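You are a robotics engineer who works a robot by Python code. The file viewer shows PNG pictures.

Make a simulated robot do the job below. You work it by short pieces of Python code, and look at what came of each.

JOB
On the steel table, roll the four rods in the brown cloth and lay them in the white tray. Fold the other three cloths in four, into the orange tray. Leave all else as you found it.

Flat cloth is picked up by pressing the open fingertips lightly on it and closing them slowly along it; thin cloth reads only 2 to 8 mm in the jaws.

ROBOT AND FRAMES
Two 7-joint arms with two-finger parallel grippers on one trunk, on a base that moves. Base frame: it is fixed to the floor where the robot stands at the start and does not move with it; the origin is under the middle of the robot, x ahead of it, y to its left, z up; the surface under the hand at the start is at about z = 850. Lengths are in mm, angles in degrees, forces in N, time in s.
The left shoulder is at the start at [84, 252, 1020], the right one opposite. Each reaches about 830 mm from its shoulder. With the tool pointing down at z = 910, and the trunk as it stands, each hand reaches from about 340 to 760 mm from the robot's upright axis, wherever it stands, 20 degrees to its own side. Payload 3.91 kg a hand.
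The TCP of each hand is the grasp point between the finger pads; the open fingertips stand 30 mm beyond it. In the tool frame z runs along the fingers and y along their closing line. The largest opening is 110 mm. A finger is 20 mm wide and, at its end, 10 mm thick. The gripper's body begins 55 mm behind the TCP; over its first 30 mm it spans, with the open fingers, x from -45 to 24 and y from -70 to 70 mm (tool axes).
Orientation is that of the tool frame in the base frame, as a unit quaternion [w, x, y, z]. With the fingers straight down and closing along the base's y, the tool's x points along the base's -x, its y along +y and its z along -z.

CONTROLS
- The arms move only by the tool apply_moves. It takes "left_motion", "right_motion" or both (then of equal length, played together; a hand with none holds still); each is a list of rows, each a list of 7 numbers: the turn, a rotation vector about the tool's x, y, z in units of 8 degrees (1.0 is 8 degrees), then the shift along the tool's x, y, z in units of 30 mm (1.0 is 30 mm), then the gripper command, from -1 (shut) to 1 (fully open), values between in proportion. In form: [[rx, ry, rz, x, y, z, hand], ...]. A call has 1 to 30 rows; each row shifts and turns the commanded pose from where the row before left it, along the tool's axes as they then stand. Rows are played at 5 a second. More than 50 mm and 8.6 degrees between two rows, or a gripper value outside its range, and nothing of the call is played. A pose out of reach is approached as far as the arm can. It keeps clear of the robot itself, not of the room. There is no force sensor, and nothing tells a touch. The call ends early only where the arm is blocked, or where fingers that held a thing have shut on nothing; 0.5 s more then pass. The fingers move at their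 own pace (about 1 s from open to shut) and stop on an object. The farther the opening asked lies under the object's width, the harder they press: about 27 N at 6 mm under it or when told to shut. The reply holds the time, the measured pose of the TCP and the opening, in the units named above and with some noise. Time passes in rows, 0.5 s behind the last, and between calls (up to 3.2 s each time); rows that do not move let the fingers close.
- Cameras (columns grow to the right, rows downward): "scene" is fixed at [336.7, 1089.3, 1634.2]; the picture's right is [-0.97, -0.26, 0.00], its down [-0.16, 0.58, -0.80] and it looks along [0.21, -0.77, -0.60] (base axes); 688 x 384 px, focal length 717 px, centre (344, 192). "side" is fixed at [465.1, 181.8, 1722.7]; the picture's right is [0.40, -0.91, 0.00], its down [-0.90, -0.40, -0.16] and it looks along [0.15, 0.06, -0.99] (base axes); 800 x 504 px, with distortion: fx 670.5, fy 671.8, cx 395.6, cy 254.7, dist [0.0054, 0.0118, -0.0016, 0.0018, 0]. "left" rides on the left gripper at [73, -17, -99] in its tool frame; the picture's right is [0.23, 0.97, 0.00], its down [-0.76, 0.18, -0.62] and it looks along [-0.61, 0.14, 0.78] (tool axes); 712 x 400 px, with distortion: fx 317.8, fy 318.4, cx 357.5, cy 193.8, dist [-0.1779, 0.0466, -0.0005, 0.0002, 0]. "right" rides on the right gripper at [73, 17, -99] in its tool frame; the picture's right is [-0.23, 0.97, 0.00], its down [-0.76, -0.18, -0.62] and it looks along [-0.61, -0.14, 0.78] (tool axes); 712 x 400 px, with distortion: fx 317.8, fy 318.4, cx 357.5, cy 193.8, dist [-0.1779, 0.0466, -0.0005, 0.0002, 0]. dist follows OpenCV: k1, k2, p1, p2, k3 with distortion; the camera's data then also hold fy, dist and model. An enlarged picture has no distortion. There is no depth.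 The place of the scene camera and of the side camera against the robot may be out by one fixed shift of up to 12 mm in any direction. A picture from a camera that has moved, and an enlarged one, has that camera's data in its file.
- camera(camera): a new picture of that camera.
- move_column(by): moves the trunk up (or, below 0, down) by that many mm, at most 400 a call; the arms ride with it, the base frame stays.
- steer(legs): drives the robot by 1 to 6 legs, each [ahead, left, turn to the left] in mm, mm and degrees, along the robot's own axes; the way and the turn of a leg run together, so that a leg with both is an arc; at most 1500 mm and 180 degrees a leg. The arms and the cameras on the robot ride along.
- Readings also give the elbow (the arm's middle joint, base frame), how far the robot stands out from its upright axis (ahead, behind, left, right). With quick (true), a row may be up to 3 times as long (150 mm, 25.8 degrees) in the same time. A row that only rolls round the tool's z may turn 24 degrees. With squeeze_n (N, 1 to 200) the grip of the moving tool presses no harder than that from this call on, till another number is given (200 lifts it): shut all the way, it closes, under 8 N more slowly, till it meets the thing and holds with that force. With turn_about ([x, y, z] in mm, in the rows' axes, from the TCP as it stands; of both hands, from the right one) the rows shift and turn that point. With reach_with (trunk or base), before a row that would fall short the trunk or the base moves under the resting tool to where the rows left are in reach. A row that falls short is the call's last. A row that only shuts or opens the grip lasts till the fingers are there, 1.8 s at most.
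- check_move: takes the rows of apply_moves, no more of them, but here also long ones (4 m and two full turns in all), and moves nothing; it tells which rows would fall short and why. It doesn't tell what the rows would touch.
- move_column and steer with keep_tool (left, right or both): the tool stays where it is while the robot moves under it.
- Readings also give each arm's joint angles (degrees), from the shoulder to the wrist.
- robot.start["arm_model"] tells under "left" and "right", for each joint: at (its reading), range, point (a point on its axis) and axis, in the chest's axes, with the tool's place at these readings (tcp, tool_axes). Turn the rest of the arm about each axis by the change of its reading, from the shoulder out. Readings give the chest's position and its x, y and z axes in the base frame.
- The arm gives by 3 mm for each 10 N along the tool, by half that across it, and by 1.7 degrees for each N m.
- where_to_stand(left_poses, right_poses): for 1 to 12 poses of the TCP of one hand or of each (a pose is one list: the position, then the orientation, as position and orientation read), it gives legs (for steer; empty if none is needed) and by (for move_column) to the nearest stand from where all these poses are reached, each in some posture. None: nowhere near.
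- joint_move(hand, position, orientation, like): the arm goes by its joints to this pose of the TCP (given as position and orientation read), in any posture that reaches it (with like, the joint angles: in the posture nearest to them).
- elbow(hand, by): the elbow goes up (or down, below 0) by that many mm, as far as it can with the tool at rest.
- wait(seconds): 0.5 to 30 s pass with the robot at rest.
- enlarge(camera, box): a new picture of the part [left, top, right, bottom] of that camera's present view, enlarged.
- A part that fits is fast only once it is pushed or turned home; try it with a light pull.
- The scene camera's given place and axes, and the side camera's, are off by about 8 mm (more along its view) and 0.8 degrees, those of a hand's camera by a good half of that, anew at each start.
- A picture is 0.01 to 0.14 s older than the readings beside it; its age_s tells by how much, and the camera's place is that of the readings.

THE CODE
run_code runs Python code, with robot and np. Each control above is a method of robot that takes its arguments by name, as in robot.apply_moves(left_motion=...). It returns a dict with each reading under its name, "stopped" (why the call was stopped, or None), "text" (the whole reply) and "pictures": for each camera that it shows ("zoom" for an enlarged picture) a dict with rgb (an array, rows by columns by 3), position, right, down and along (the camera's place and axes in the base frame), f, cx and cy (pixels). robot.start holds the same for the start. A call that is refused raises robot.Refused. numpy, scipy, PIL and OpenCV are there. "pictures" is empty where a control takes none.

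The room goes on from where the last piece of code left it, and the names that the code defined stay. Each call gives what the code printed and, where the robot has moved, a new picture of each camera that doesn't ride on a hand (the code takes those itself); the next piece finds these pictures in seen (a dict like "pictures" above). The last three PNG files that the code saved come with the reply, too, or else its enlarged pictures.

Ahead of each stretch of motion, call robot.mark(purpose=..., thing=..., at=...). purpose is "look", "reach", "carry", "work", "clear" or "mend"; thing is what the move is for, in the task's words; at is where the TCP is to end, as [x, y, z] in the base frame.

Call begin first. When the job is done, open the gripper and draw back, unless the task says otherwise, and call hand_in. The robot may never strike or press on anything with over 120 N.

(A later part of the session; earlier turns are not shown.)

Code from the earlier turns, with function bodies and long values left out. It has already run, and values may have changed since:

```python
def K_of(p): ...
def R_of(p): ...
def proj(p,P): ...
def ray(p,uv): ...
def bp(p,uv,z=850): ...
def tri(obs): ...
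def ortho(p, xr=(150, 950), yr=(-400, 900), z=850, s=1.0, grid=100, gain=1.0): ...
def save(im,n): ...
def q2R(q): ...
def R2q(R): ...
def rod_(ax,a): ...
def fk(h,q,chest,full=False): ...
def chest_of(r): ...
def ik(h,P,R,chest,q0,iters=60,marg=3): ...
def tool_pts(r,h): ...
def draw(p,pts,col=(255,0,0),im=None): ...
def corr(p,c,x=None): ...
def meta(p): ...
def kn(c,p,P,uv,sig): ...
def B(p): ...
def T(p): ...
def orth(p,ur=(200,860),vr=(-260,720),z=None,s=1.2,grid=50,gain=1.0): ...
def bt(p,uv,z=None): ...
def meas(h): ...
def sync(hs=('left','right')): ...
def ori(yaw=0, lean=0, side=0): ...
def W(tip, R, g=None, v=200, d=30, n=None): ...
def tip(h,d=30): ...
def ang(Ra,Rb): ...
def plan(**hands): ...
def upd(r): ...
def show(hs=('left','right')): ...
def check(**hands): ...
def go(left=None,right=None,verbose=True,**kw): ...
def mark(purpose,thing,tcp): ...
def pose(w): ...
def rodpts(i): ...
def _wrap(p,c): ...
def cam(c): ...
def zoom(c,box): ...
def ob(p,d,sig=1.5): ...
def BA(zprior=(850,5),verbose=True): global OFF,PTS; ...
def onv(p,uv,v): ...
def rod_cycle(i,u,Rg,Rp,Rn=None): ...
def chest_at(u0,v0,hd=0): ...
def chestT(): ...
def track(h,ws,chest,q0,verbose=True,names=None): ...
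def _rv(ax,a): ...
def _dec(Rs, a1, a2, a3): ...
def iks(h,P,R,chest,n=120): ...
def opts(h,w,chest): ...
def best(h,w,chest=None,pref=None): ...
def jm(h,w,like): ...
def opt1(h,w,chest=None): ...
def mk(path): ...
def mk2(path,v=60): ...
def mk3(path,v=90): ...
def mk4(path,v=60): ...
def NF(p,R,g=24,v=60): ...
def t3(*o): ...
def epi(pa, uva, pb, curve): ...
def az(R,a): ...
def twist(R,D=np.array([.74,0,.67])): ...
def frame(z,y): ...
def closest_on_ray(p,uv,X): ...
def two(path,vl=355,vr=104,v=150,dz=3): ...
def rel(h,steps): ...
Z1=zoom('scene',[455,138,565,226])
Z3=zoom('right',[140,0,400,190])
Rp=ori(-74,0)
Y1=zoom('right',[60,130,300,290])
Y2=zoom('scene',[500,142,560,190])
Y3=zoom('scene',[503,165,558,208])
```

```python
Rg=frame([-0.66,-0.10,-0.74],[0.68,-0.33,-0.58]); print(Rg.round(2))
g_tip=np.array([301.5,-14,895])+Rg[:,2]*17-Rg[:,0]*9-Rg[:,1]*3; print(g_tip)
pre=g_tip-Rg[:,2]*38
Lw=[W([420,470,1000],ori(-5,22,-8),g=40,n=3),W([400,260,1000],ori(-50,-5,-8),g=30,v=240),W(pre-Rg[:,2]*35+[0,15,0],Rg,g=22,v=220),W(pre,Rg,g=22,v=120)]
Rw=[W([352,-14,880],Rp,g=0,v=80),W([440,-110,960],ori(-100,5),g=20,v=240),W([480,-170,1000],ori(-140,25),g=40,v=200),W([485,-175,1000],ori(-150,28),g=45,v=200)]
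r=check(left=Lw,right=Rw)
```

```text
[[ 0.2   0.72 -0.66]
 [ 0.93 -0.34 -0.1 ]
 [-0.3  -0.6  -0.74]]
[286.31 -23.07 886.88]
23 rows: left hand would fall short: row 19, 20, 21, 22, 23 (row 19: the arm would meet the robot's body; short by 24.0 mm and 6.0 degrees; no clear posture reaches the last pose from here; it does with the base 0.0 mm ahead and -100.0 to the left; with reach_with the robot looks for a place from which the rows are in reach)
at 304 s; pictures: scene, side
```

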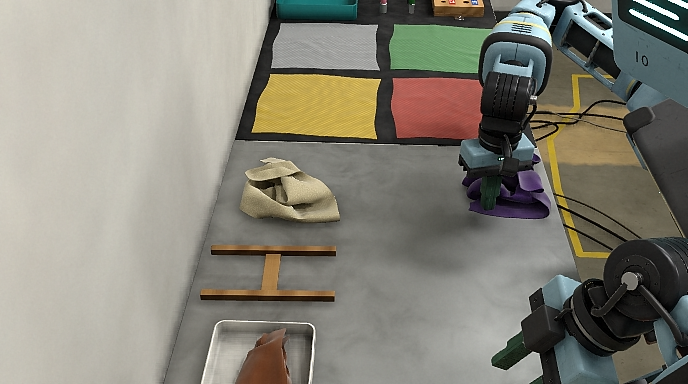

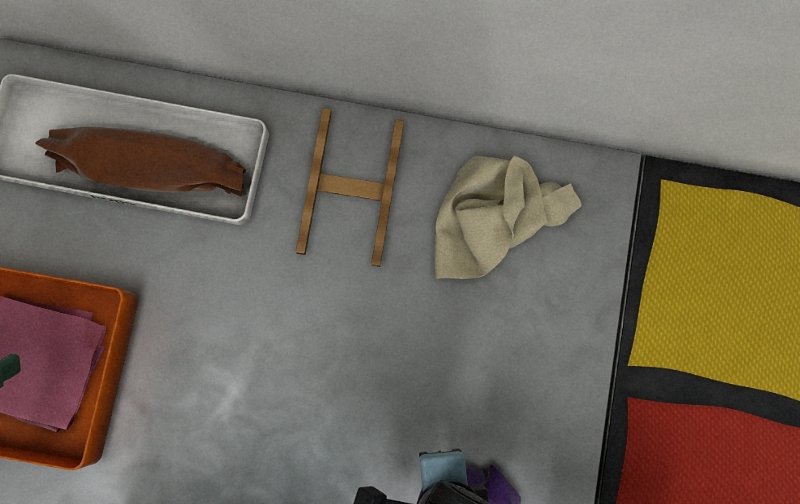

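```python
def cand(z):
    Rg=frame(z,[0.66,-0.33,-0.62]); g=np.array([301.5,-14,895])+Rg[:,2]*18-Rg[:,0]*5-Rg[:,1]*3
    return Rg,g
for z in ([-0.62,-0.35,-0.7],[-0.58,-0.55,-0.6],[-0.5,-0.68,-0.53]):
    Rg,g=cand(z); print(z,g.round())
    Lw=[W([420,470,1000],ori(-5,22,-8),g=40,n=3),W([420,280,990],ori(-50,-5,-20),g=30,v=240),W(g-Rg[:,2]*75,Rg,g=22,v=220),W(g,Rg,g=22,v=120)]
    r=check(left=Lw,right=Rw)
print(robot.start['arm_model']['right'])
```

```text
[-0.62, -0.35, -0.7] [288. -24. 886.]
23 rows: every row is in reach
[-0.58, -0.55, -0.6] [289. -27. 889.]
23 rows: every row is in reach
[-0.5, -0.68, -0.53] [291. -29. 890.]
23 rows: every row is in reach
{'at': [151.88, 12.82, -71.16, 100.12, -57.98, 107.77, -83.32], 'range': [[-66.0, 170.0], [-23.0, 147.0], [-147.0, 147.0], [2.0, 144.0], [-164.0, 164.0], [-115.0, 115.0], [-172.0, 172.0]], 'point': [[20.0, -182.0, 0.0], [20.0, -252.0, 0.0], [65.9, -274.1, 85.9], [167.4, -298.1, 296.3], [154.0, -206.7, 341.3], [99.0, -8.8, 379.1], [130.3, -9.1, 333.9]], 'axis': [[0.0, -1.0, 0.0], [0.882, 0.0, -0.4713], [0.4596, -0.2218, 0.86], [-0.8685, -0.3148, 0.3829], [-0.2637, 0.9475, 0.1809], [-0.8164, -0.1193, -0.5651], [0.5698, -0.0067, -0.8218]], 'slides': [False, False, False, False, False, False, False], 'tcp': [207.2, -10.0, 223.0], 'tool_axes': [[-0.8218, -0.003, -0.5698], [0.0014, 1.0, -0.0072], [0.5698, -0.0067, -0.8218]]}
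at 304 s; pictures: scene, side
```

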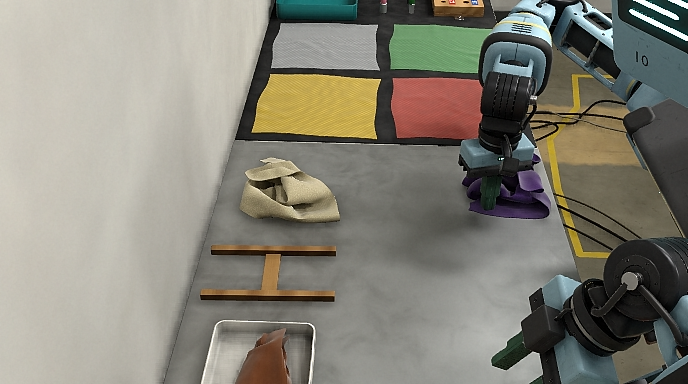

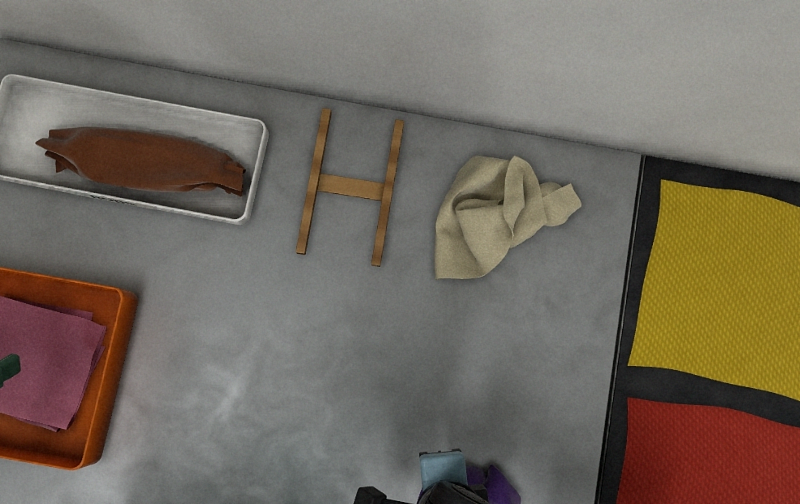

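```python
Rg,g_tip=cand([-0.63,-0.42,-0.65]); pre=g_tip-Rg[:,2]*40
Lw=[W([420,470,1000],ori(-5,22,-8),g=40,n=3),W([420,280,990],ori(-50,-5,-20),g=30,v=240),W(g_tip-Rg[:,2]*80,Rg,g=22,v=220),W(pre,Rg,g=22,v=120)]
r=check(left=Lw,right=Rw)
if 'short' not in r['text']:
    mark('reach','purple cloth: raised corner',W(g_tip,Rg))
    go(left=Lw,right=Rw)
    pl=cam('left'); pr=cam('right'); save(np.vstack([pl['rgb'],pr['rgb']]),'a')
    X1=zoom('left',[240,40,480,200]); save(np.clip(X1['rgb']*1.6,0,255).astype(np.uint8),'b')
    X2=zoom('scene',[470,140,570,225]); save(np.clip(X2['rgb']*1.3,0,255).astype(np.uint8),'c')
```

```text
21 rows: every row is in reach
21 rows, t 308.8
left tip [313.2  -7.4 913.8] err [-0.2  0.9  0.2] 0.4 open 21.8 q [120 -10 -77  70 126 -81 -19] elb [ 360.  375. 1001.]
right tip [ 486.3 -175.9  999.5] err [ 1.2 -1.  -0.6] 0.3 open 45.8 q [152  72 -90 112 -91  89  10] elb [ 154. -350. 1079.]
at 309 s; pictures: scene, side, a.png, b.png, c.png
```

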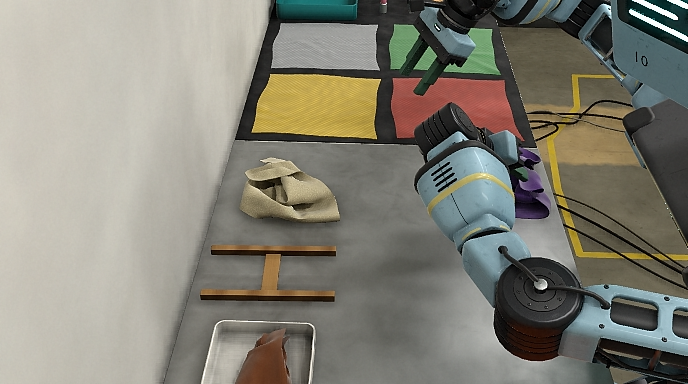

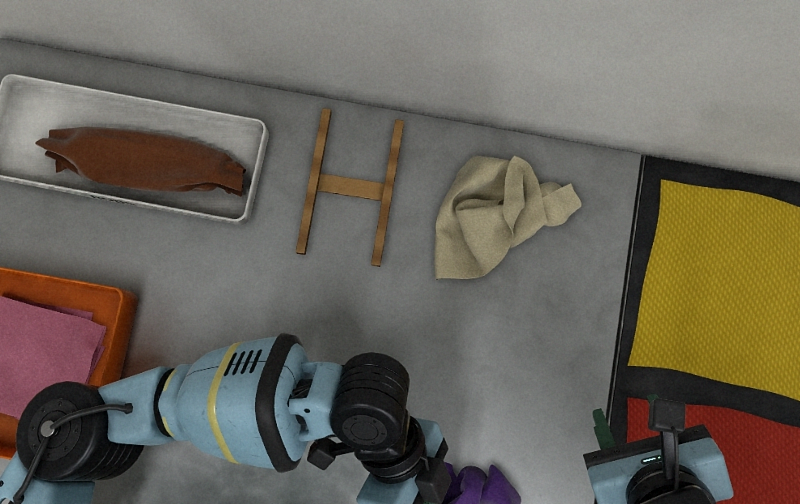

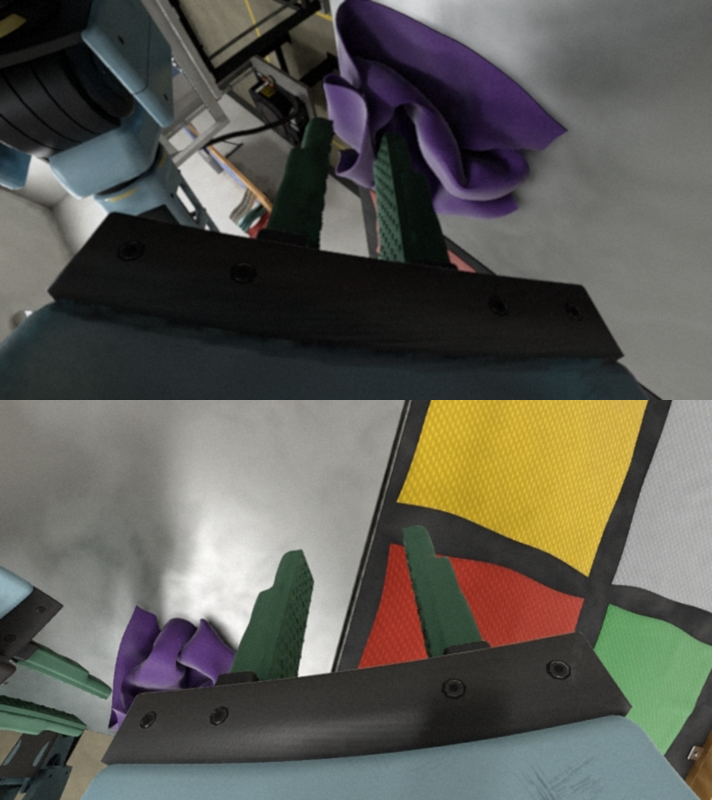

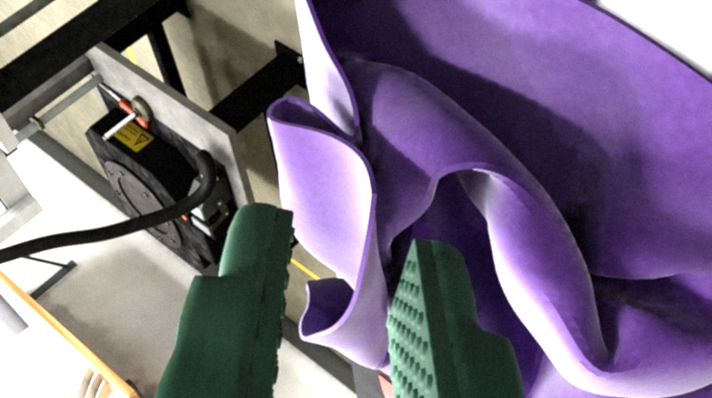

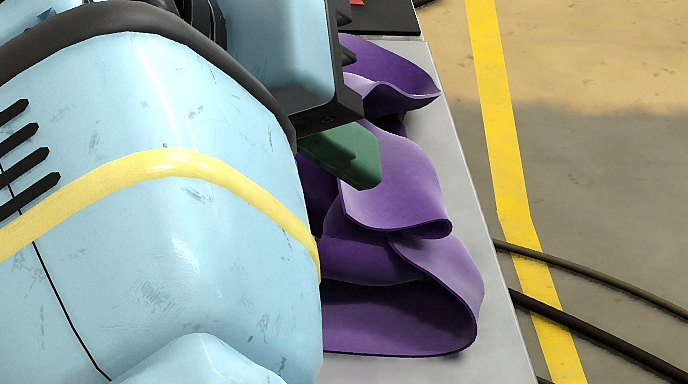

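```python
c=t3((X1,(374,195)),(X2,(345,210)))
c=t3((X1,(374,195)),(X2,(345,210)),(Z3,(169,77)))
p,R=meas('left'); t=p+R[:,2]*30
print('tool',R.T@(c-t))
for uv in [(368,165),(355,146),(325,132),(300,126)]:
    X=epi(X1,uv,X2,[(345,210),(360,222),(385,229),(410,226),(440,219),(450,225)]); print('   ',(R.T@(X-t)).round(1))
im=np.clip(X1['rgb']*1.6,0,255).astype(np.uint8)
for d,col in ((25,(255,255,0)),(40,(255,0,0))):
    pts=[B(t+R@np.array([x,y,d])) for x in (-10,10) for y in (-11,11,21)]
    im=draw(X1,pts,col,im)
save(im,'a')
```

```text
[299.5 -20.3 888.4] [0.7 0.7]
[301.6 -14.4 893.1] [2.  0.5 1.6]
tool [ 5.18  4.69 23.73]
[287.3 -27.9 876.9] 0.0
    [ 2.6  6.5 49. ]
[238.1 -89.  833. ] 0.0
    [-24.8  10.6 134.5]
[246.2 -61.  853.3] 0.0
    [-11.6  -2.5 104.3]
[254.3 -41.  869.3] 0.0
    [ -3.  -11.   80.2]
at 309 s; pictures: a.png
```

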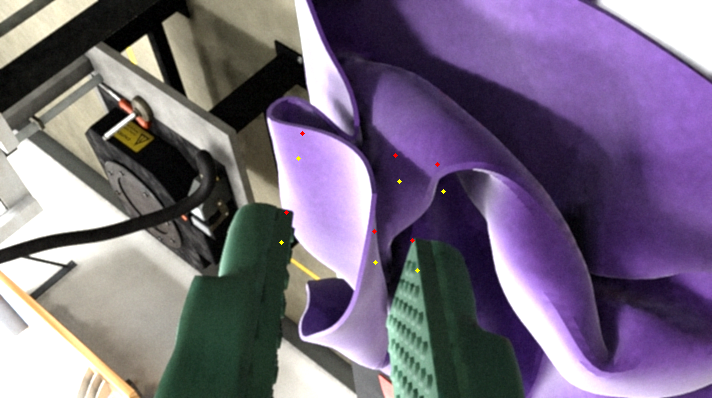

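```python
g2=pre+Rg@np.array([0,2.5,42])
mark('reach','purple cloth: raised corner',W(g2,Rg))
go(left=[W(pre+Rg@np.array([0,2.5,18]),Rg,g=22,v=60),W(g2,Rg,g=22,v=60)])
X1=zoom('left',[260,60,460,200]); save(np.clip(X1['rgb']*1.7,0,255).astype(np.uint8),'b')
X2=zoom('scene',[490,150,560,220]); save(np.clip(X2['rgb']*1.3,0,255).astype(np.uint8),'c')
```

```text
4 rows, t 310.0
left tip [288.6 -25.6 884.8] err [-0.2  1.1 -0. ] 0.3 open 21.8 q [117 -12 -79  72 123 -77 -18] elb [355. 364. 983.]
at 310 s; pictures: scene, side, b.png, c.png
```

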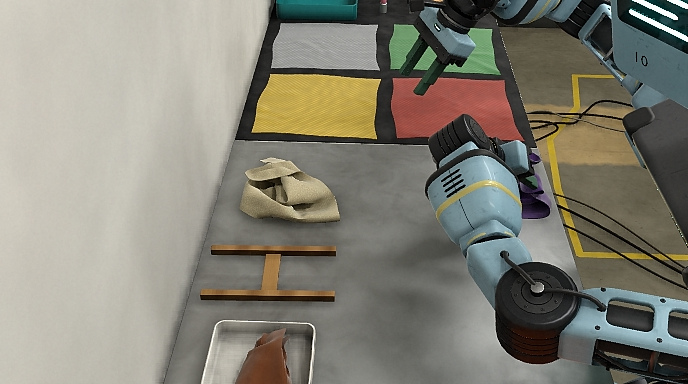

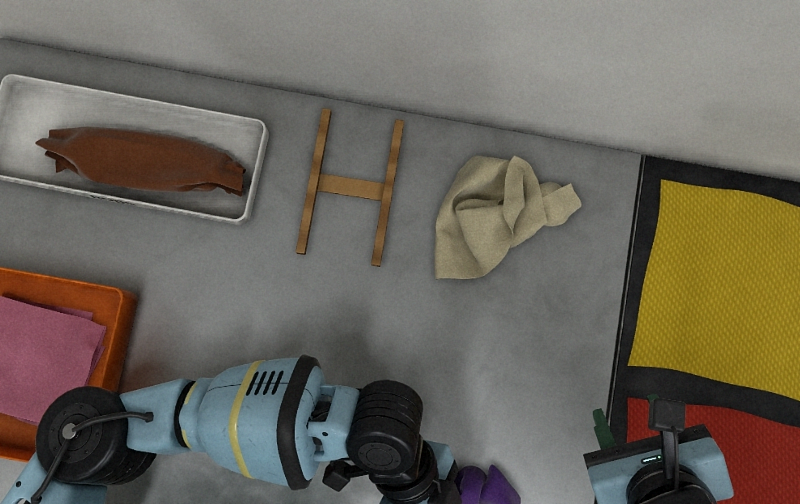

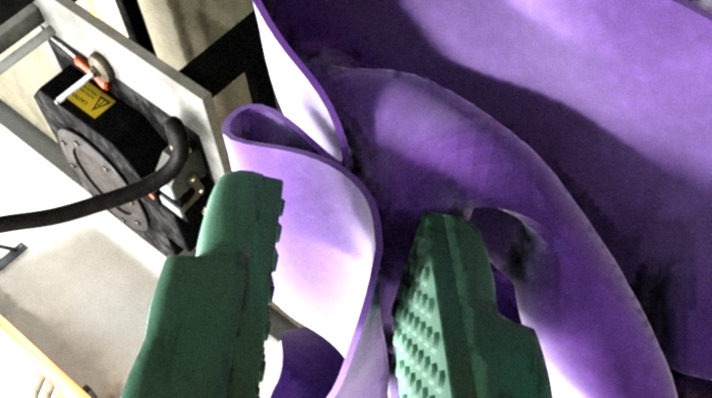

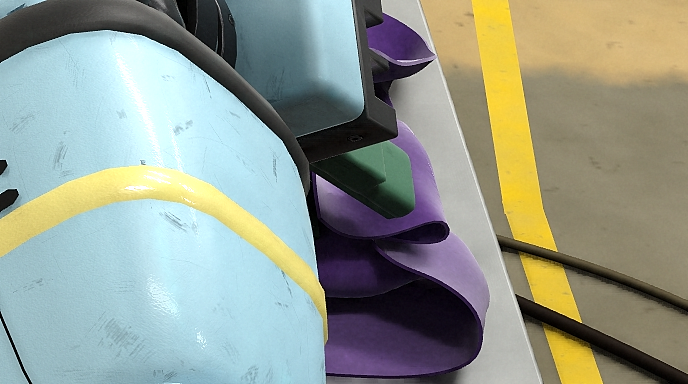

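```python
p,R=meas('left'); t=p+R[:,2]*30
im=np.clip(X1['rgb']*1.7,0,255).astype(np.uint8)
im=draw(X1,[B(t+R@np.array([5,2,-18]))],(255,0,0),im); im=draw(X1,[B(t+R@np.array([10,2,-18])),B(t+R@np.array([10,2,-10])),B(t+R@np.array([10,2,0]))],(0,255,0),im)
save(im,'a')
im2=np.clip(X2['rgb']*1.3,0,255).astype(np.uint8)
im2=draw(X2,[B(t+R@np.array([5,2,-18]))],(255,0,0),im2); im2=draw(X2,[B(t+R@np.array([x,y,0])) for x in (-10,10) for y in (-11,-21)],(0,255,0),im2)
save(im2,'b')
X3=zoom('left',[330,110,400,180]); save(np.clip(X3['rgb']*1.9,0,255).astype(np.uint8),'c')
```

```text
at 310 s; pictures: a.png, b.png, c.png
```

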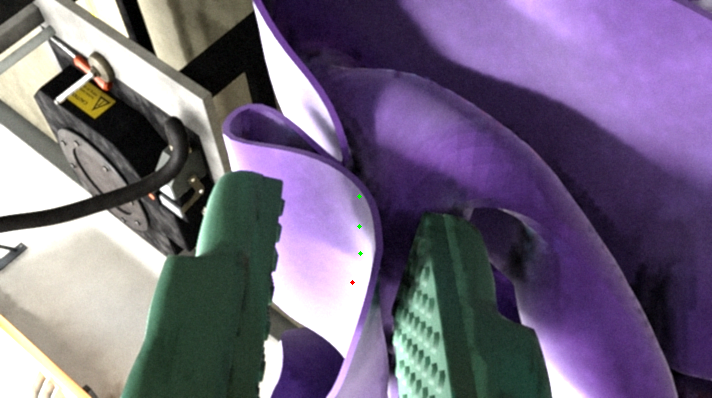

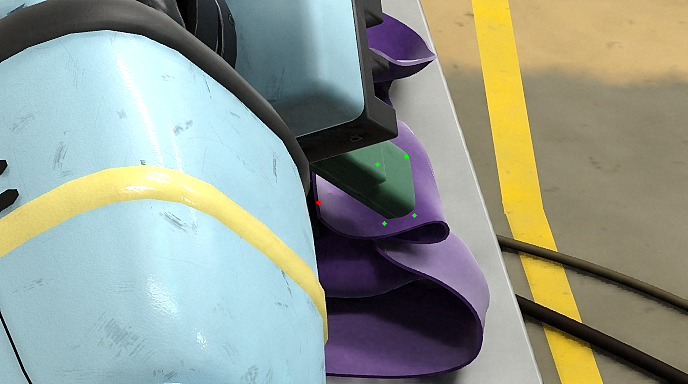

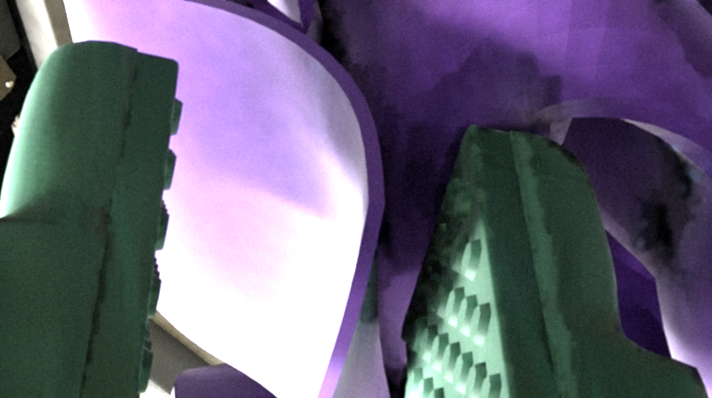

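```python
g3=g2+Rg@np.array([1,0,3])
go(left=[W(g3,Rg,g=0,n=4),W(g3,Rg,g=0,n=1)])
X1=zoom('left',[260,60,460,200]); save(np.clip(X1['rgb']*1.7,0,255).astype(np.uint8),'b')
```

```text
5 rows, t 311.8
left tip [287.  -26.3 882.4] err [0.2 0.7 0. ] 0.1 open 2.0 q [117 -12 -79  72 123 -77 -18] elb [355. 363. 981.]
at 312 s; pictures: scene, side, b.png
```

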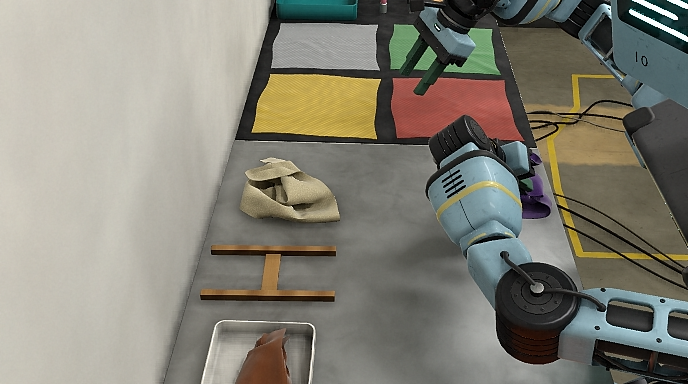

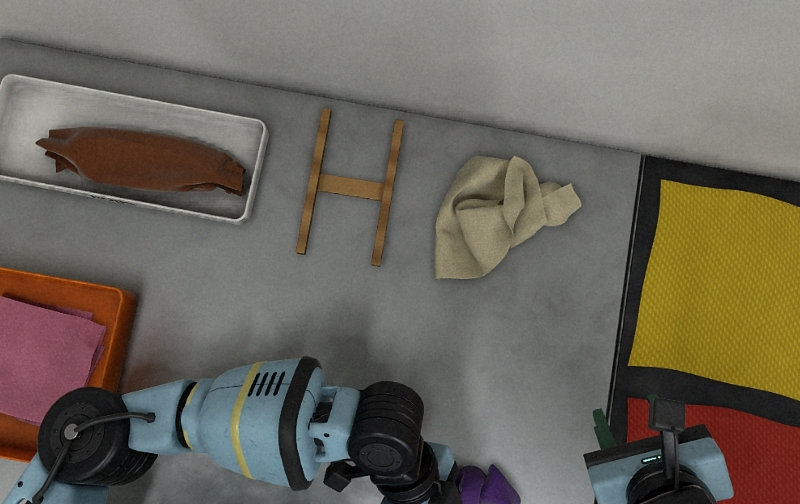

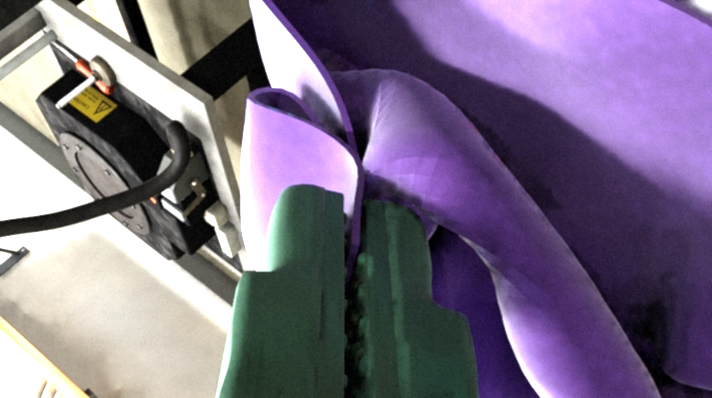

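```python
def camup(z):
    z=np.array(z,float); z/=np.linalg.norm(z); x=np.array([0,0,1.])-z*z[2]; x/=np.linalg.norm(x); return np.c_[x,np.cross(z,x),z]
Lw=[W([325,0,935],Rg,g=0,v=130),W([410,80,1040],ori(-90,-14,-18),v=170),W([495,185,1150],ori(-90,8,-10),v=170),W([530,230,1195],ori(-90,18,-5),v=100)]
Rw=[W([488,-172,1002],ori(-148,30,5),g=45),W([495,-160,1015],camup([0.6,0.45,-0.65]),g=45),W([490,-110,1025],camup([0.45,0.85,-0.25]),g=45),W([480,-60,1025],camup([0.35,0.93,-0.08]),g=45)]
r=check(left=Lw,right=Rw)
if 'short' not in r['text']:
    mark('work','purple cloth: hang it out by one corner',Lw[-1])
    go(left=Lw,right=Rw)
    pl=cam('left'); pr=cam('right'); save(np.vstack([pl['rgb'],pr['rgb']]),'a')
```

```text
18 rows: every row is in reach
18 rows, t 316.0
left tip [ 529.5  231.1 1194.9] err [-0.4  1.1 -0.1] 0.3 open 2.0 q [ 163    2  -81   48  103 -107  -38] elb [ 296.  446. 1232.]
right tip [ 481.   -60.6 1024.2] err [ 1.2 -0.7 -0.8] 0.3 open 45.8 q [125  82 -87 107  -9  46 -81] elb [ 114. -367. 1023.]
at 317 s; pictures: scene, side, a.png
```

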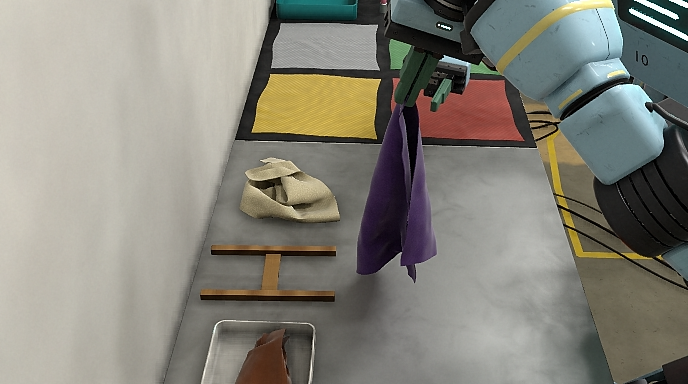

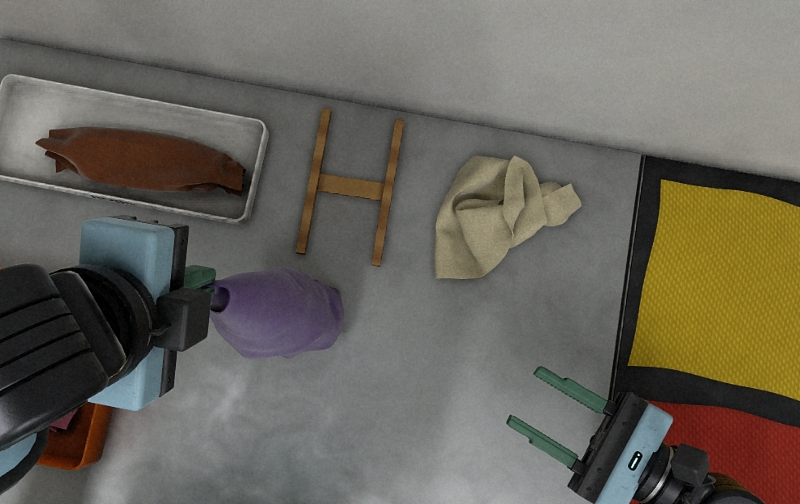

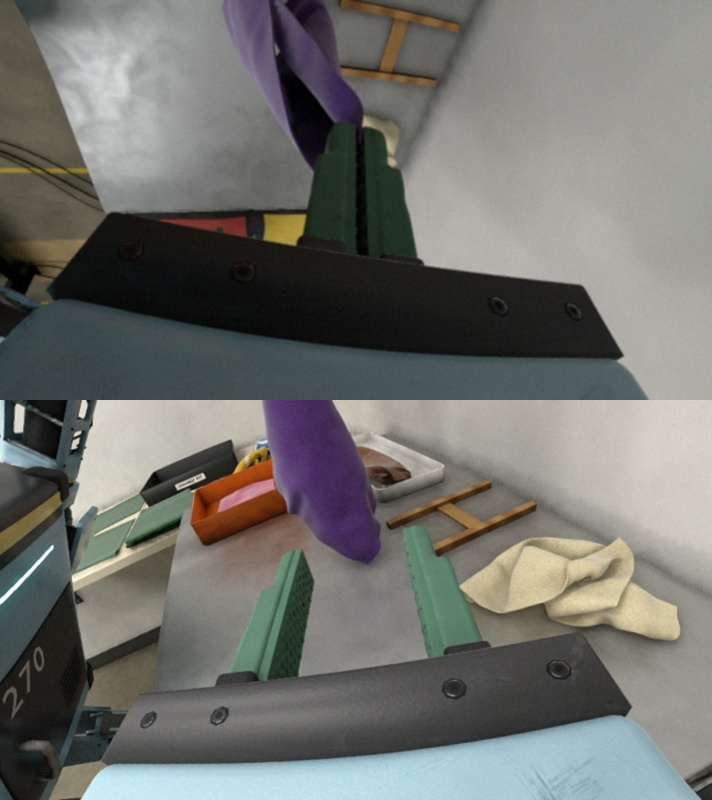

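```python
A1=zoom('scene',[330,190,470,300]); save(np.clip(A1['rgb']*1.6,0,255).astype(np.uint8),'a')
A2=zoom('scene',[330,85,470,195]); save(np.clip(A2['rgb']*1.6,0,255).astype(np.uint8),'b')
A3=zoom('left',[200,0,420,180]); save(np.clip(A3['rgb']*1.8,0,255).astype(np.uint8),'c')
```

```text
at 322 s; pictures: a.png, b.png, c.png
```

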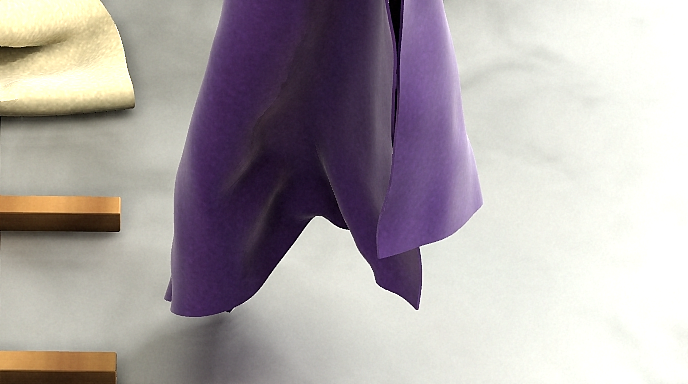

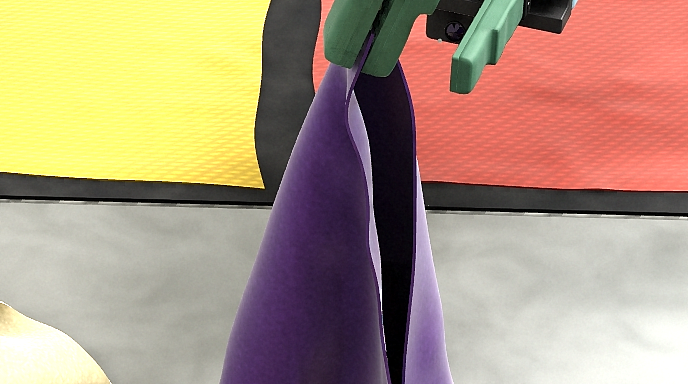

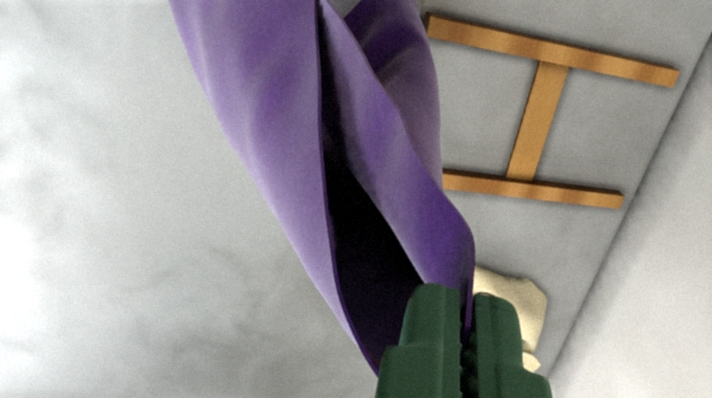

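```python
A4=zoom('side',[180,245,370,385]); save(np.clip(A4['rgb']*1.5,0,255).astype(np.uint8),'a')
A5=zoom('right',[210,0,430,180]); save(np.clip(A5['rgb']*1.3,0,255).astype(np.uint8),'b')
```

```text
at 323 s; pictures: a.png, b.png
```

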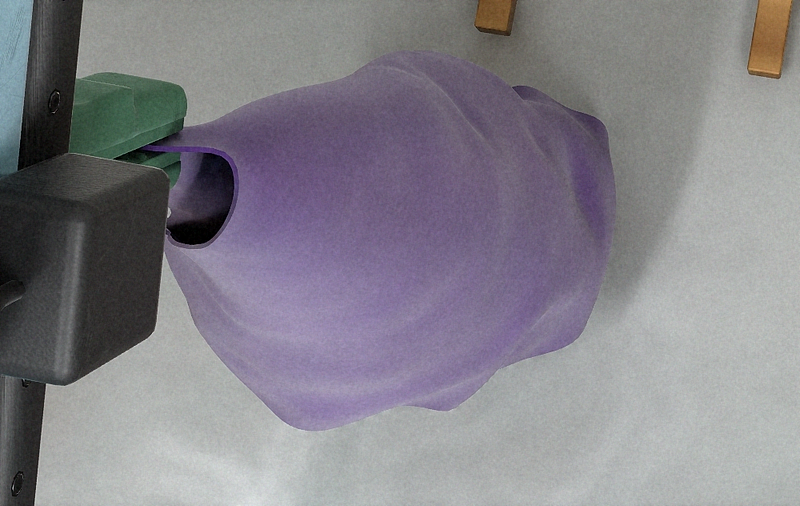

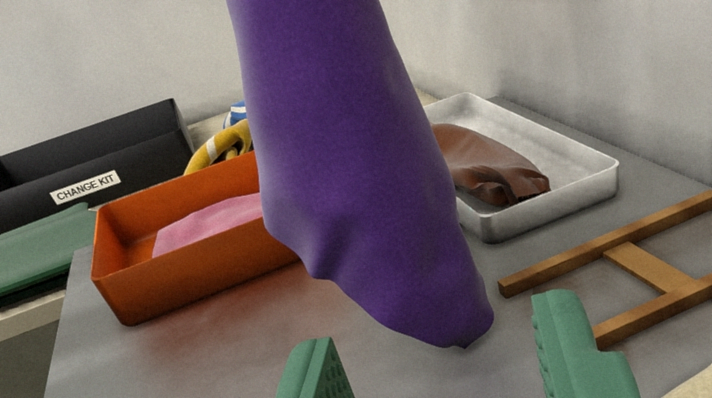

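```python
RH=ori(-90,18,-5)
Lw=[W([505,240,1195],az(RH,-50),g=0,n=9),W([480,250,1195],az(RH,-105),g=0,n=10)]
Rw=[W([505,10,1005],camup([0.15,0.97,-0.14]),g=45),W([545,90,985],camup([-0.1,0.97,-0.2]),g=45)]
r=check(left=Lw,right=Rw)
if 'short' not in r['text']:
    mark('reach','purple cloth: second corner',Rw[-1])
    go(left=Lw,right=Rw)
    pl=cam('left'); pr=cam('right'); save(np.vstack([pl['rgb'],pr['rgb']]),'a')
```

```text
19 rows: every row is in reach
19 rows, t 326.8
left tip [ 479.4  250.5 1194.6] err [-0.7  0.6 -0.4] 0.3 open 2.0 q [ 166    2  -98   34  141 -116 -147] elb [ 292.  447. 1237.]
right tip [545.   89.8 984.9] err [ 0.1 -0.2 -0.2] 0.4 open 45.8 q [126  46 -91  78 -12  65 -84] elb [ 291. -261. 1027.]
at 328 s; pictures: scene, side, a.png
```

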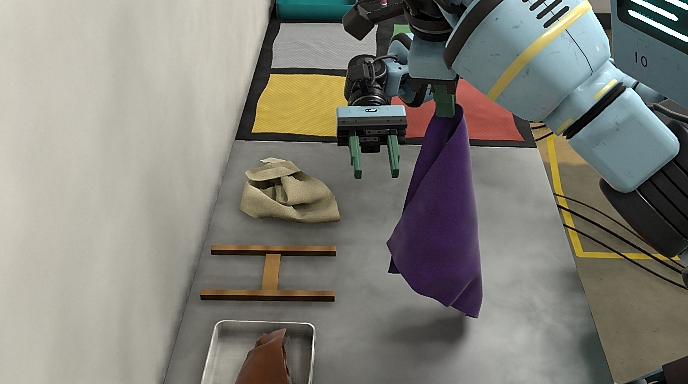

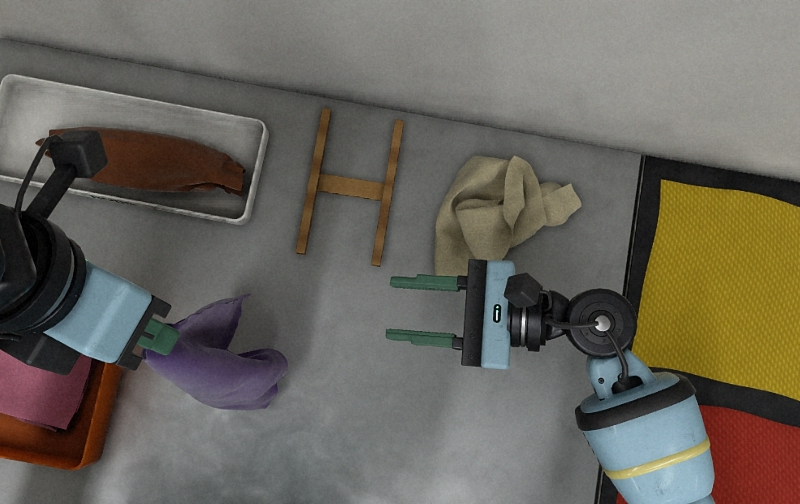

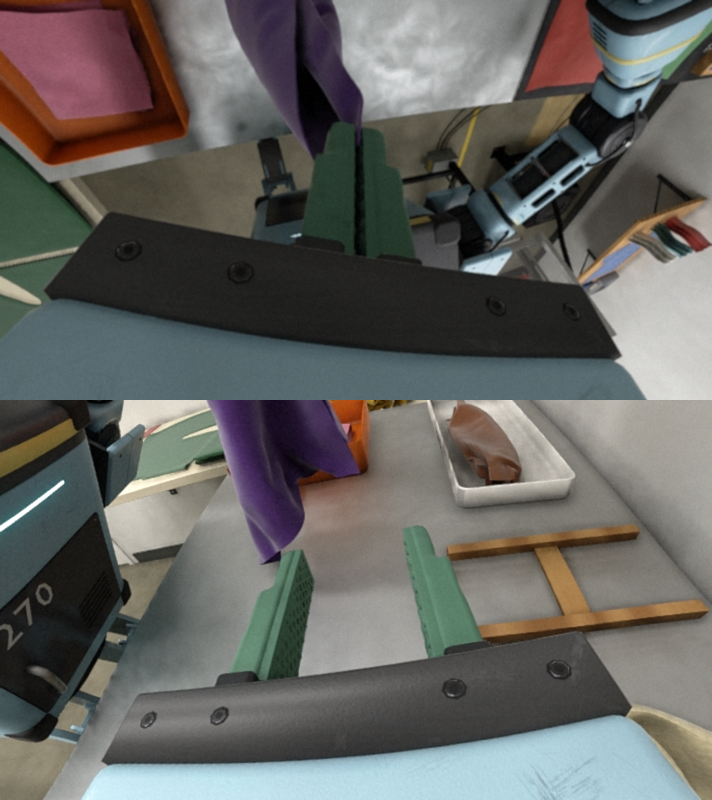

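```python
A1=zoom('scene',[355,205,495,325]); save(np.clip(A1['rgb']*1.6,0,255).astype(np.uint8),'a')
A4=zoom('side',[150,280,310,420]); save(np.clip(A4['rgb']*1.5,0,255).astype(np.uint8),'b')
A5=zoom('right',[220,0,420,130]); save(np.clip(A5['rgb']*1.6,0,255).astype(np.uint8),'c')
```

```text
at 331 s; pictures: a.png, b.png, c.png
```

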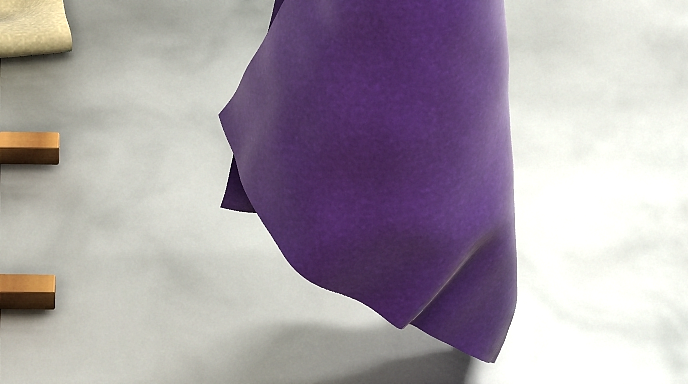

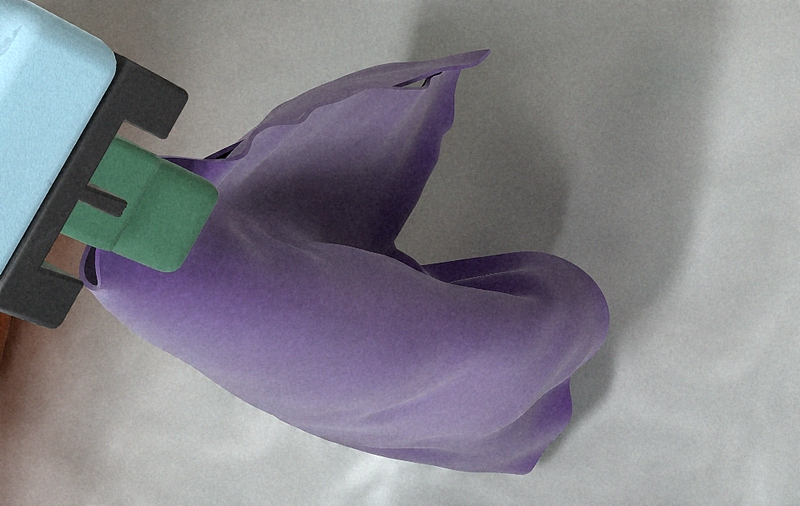

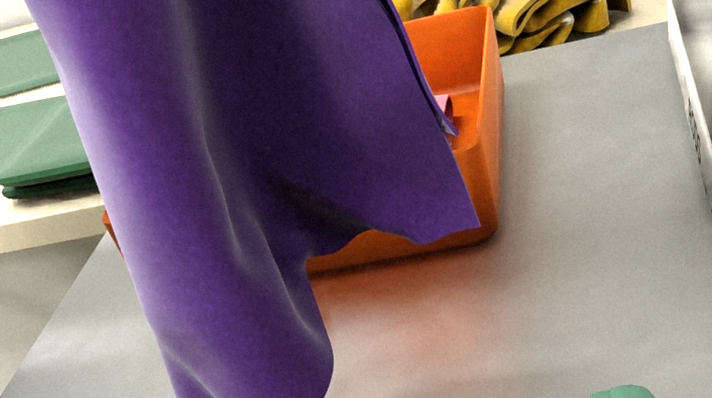

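```python
k1=t3((A1,(219,116)),(A4,(490,50)),(A5,(457,135)))
k2=t3((A1,(221,207)),(A4,(461,68)),(A5,(480,226)))
print('bottom'); t3((A1,(493,362)),(A4,(530,473)))
low1=[(219,116),(232,152),(256,212),(290,265),(310,283),(355,298),(402,329)]
print('F1 lower edge')
for uv in [(460,55),(420,60),(370,64),(330,80),(290,100)]: epi(A4,uv,A1,low1)
print('F2 lower edge')
for uv in [(445,236),(420,243),(380,230),(355,238),(308,260)]: epi(A5,uv,A4,[(461,68),(455,90),(453,125),(443,138),(435,170),(394,242),(420,268)])
print('F2 top edge')
for uv in [(465,190),(445,135),(425,95)]: epi(A5,uv,A4,[(461,68),(442,72),(428,85),(390,88),(330,98),(290,122),(255,130)])
print('F1 top edge')
for uv in [(438,105),(420,65),(400,15)]: epi(A5,uv,A1,[(219,116),(235,92),(255,55),(280,0)])
A6=zoom('side',[215,285,260,313]); save(np.clip(A6['rgb']*1.5,0,255).astype(np.uint8),'b')
A7=zoom('right',[315,5,385,85]); save(np.clip(A7['rgb']*1.6,0,255).astype(np.uint8),'c')
```

```text
[537.2 235.9 979.1] [1.  3.2 4.2]
[534.  252.5 941.3] [1.8 1.3 3. ]
bottom
[401.7 225.3 820.8] [0. 0.]
F1 lower edge
[537.  244.6 981.5] 0.0
[533.5 257.  979.3] 0.1
[529.5 272.1 978.4] 0.1
[522.7 285.7 969.3] 0.1
[514.6 298.2 964.1] 0.1
F2 lower edge
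[518.4 252.2 939.9] 0.0
[508.6 254.8 937.6] 0.0
[495.8 255.4 944.7] 0.2
[485.3 259.3 941.6] 0.2
[469.4 251.9 940.9] 1.1
F2 top edge
[527.2 261.8 949.8] 0.0
[524.  267.1 966.6] 0.0
[518.3 279.7 975.3] 0.0
F1 top edge
[530.6 229.9 990.3] 0.0
[ 527.9  232.4 1000.4] 0.0
[ 525.2  236.2 1012. ] 0.0
at 331 s; pictures: b.png, c.png
```

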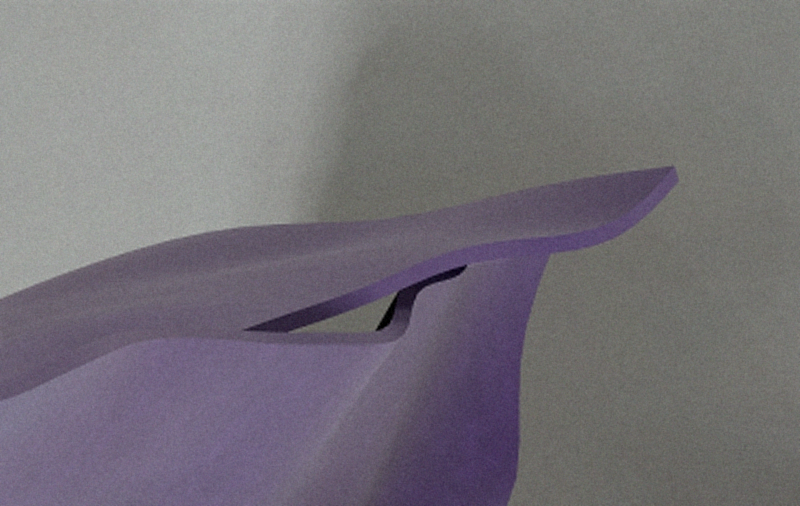

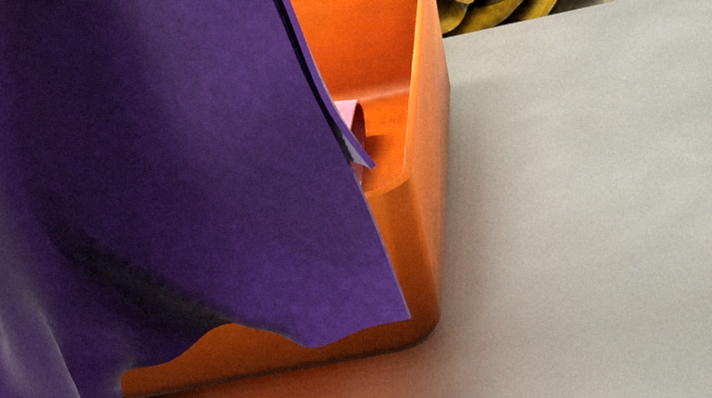

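```python
k1=t3((A1,(219,116)),(A6,(677,174)),(A7,(374,166)))
zz=np.array([-0.17,0.97,-0.17]); zz/=np.linalg.norm(zz); xx=np.array([-0.3,0.1,0.95]); xx-=zz*(xx@zz); xx/=np.linalg.norm(xx)
Rq=np.c_[xx,np.cross(zz,xx),zz]
gq=k1+zz*18+xx*7+np.array([-1.5,0,0]); preq=gq-zz*42
Rw=[W(preq-zz*45,Rq,g=30,v=160),W(preq,Rq,g=28,v=100)]
r=check(right=Rw)
if 'short' not in r['text']:
    mark('reach','purple cloth: second corner',W(gq,Rq))
    go(right=Rw)
    C1=zoom('right',[280,40,440,170]); save(np.clip(C1['rgb']*1.6,0,255).astype(np.uint8),'a')
    C2=zoom('side',[205,270,325,346]); save(np.clip(C2['rgb']*1.5,0,255).astype(np.uint8),'b')
    C3=zoom('scene',[345,190,465,290]); save(np.clip(C3['rgb']*1.4,0,255).astype(np.uint8),'c')
```

```text
[537.3 235.8 979.1] [1.  2.9 3.8]
6 rows: every row is in reach
6 rows, t 332.7
right tip [536.6 213.  990.3] err [-0.9 -0.2  0.5] 0.5 open 27.0 q [124  32 -87  77 -15  57 -97] elb [ 335. -193. 1017.]
at 334 s; pictures: scene, side, a.png, b.png, c.png
```

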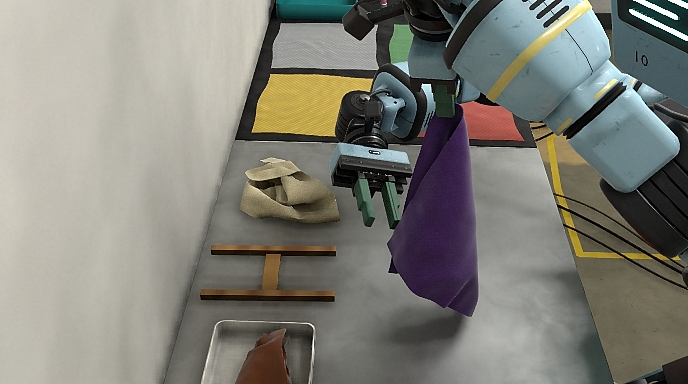

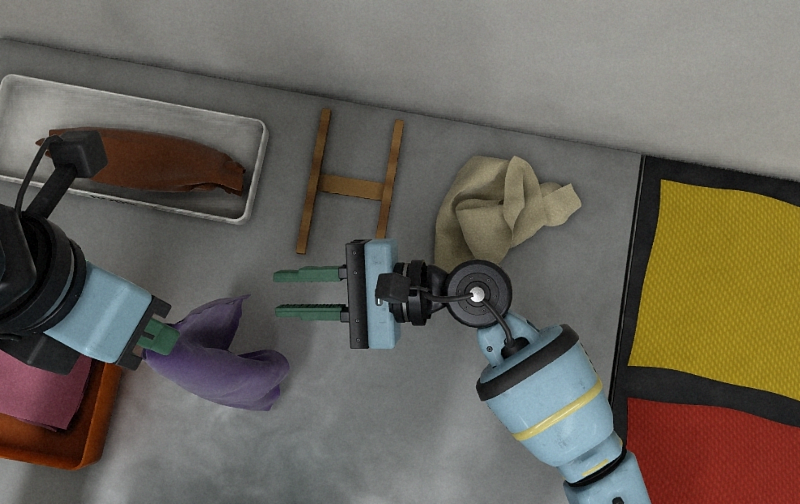

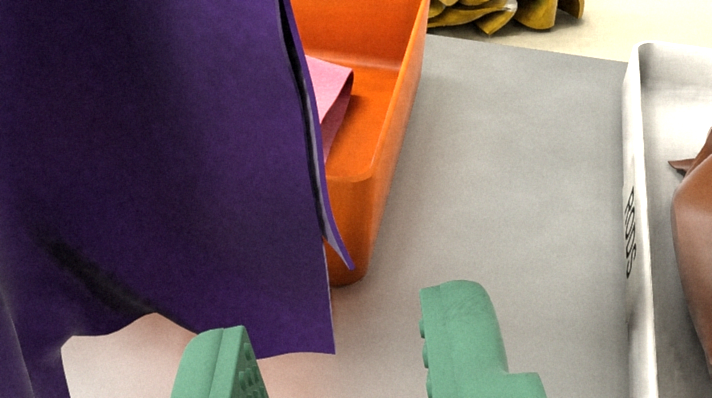

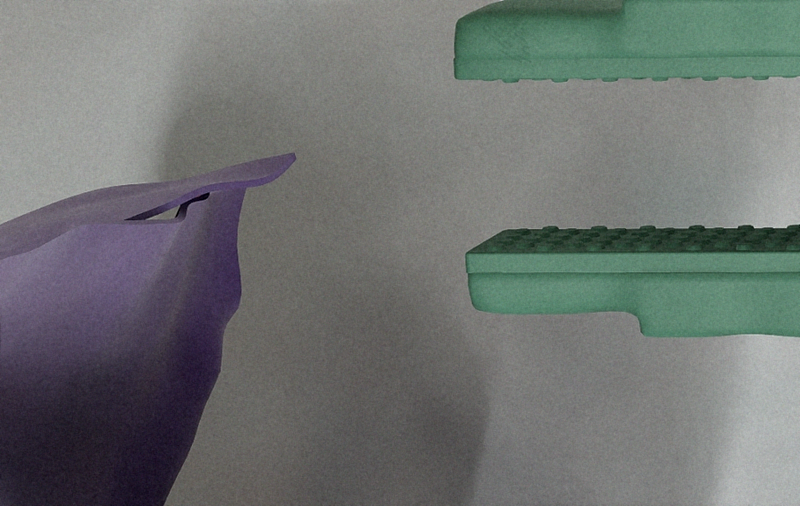

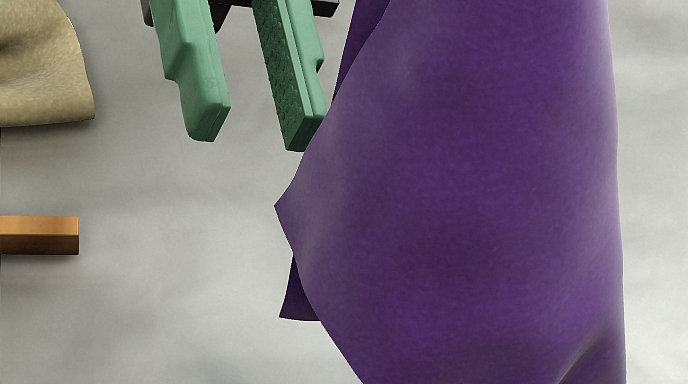

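```python
k1=t3((C1,(353,268)),(C2,(295,156)),(C3,(274,206)))
k1b=t3((C1,(353,268)),(C2,(295,156)))
k1c=t3((C2,(295,156)),(C3,(274,206)))
k1d=t3((C1,(353,268)),(C3,(274,206)))
p,R=meas('right'); t=p+R[:,2]*30
for k in (k1,k1b,k1c,k1d): print((R.T@(k-t)).round(1))
# finger tip corner check (outer pad, upper corner) and inner
o=t3((C1,(420,289)),(C2,(455,78)),(C3,(231,108))); print((R.T@(o-t)).round(1))
k2=t3((C1,(335,353)),(C2,(246,188)),(C3,(279,318))); print((R.T@(k2-t)).round(1))
for uv in [(326,260),(317,210),(306,130)]:
    X=epi(C1,uv,C2,[(246,188),(212,192),(188,203),(182,221),(130,222),(78,225),(50,248),(0,256)]); print('  ',(R.T@(X-t)).round(1))
```

```text
[536.6 243.4 983. ] [3.7 3.1 1.6]
[536.4 240.1 987.7] [2.7 2.7]
[538.4 242.6 980.5] [1.2 1.2]
[535.2 245.2 983. ] [2.2 2.2]
[-3.6  4.7 30.6]
[ 0.6  5.1 26.7]
[-6.6  5.5 30. ]
[-2.9  3.8 32.7]
[ 552.   214.9 1003. ] [4.4 3.2 1.4]
[ 7.5 18.4 -3.1]
[532.2 260.2 945.3] [4.8 3.3 2.6]
[-36.1  -6.   54.1]
[520.7 284.1 955.8] 0.0
   [-20.   -8.6  77.5]
[518.7 280.9 971.4] 0.0
   [-5.  -6.9 72.1]
[516.9 275.7 993.2] 0.0
   [15.7 -3.8 63.8]
at 334 s; pictures: none, as the robot has not moved
```

```python
gq=preq+Rq@np.array([5.5,-1.5,52])
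mark('reach','purple cloth: second corner',W(gq,Rq))
go(right=[W(gq,Rq,g=24,v=70)])
C1=zoom('right',[280,60,440,190]); save(np.clip(C1['rgb']*1.6,0,255).astype(np.uint8),'a')
C2=zoom('side',[190,270,310,346]); save(np.clip(C2['rgb']*1.5,0,255).astype(np.uint8),'b')
C3=zoom('scene',[345,190,465,290]); save(np.clip(C3['rgb']*1.4,0,255).astype(np.uint8),'c')
```

```text
4 rows, t 335.0
right tip [525.3 263.7 986.6] err [-0.2 -0.4  0.8] 0.5 open 23.8 q [124  28 -88  78 -15  51 -96] elb [ 347. -169. 1018.]
at 335 s; pictures: scene, side, a.png, b.png, c.png
```

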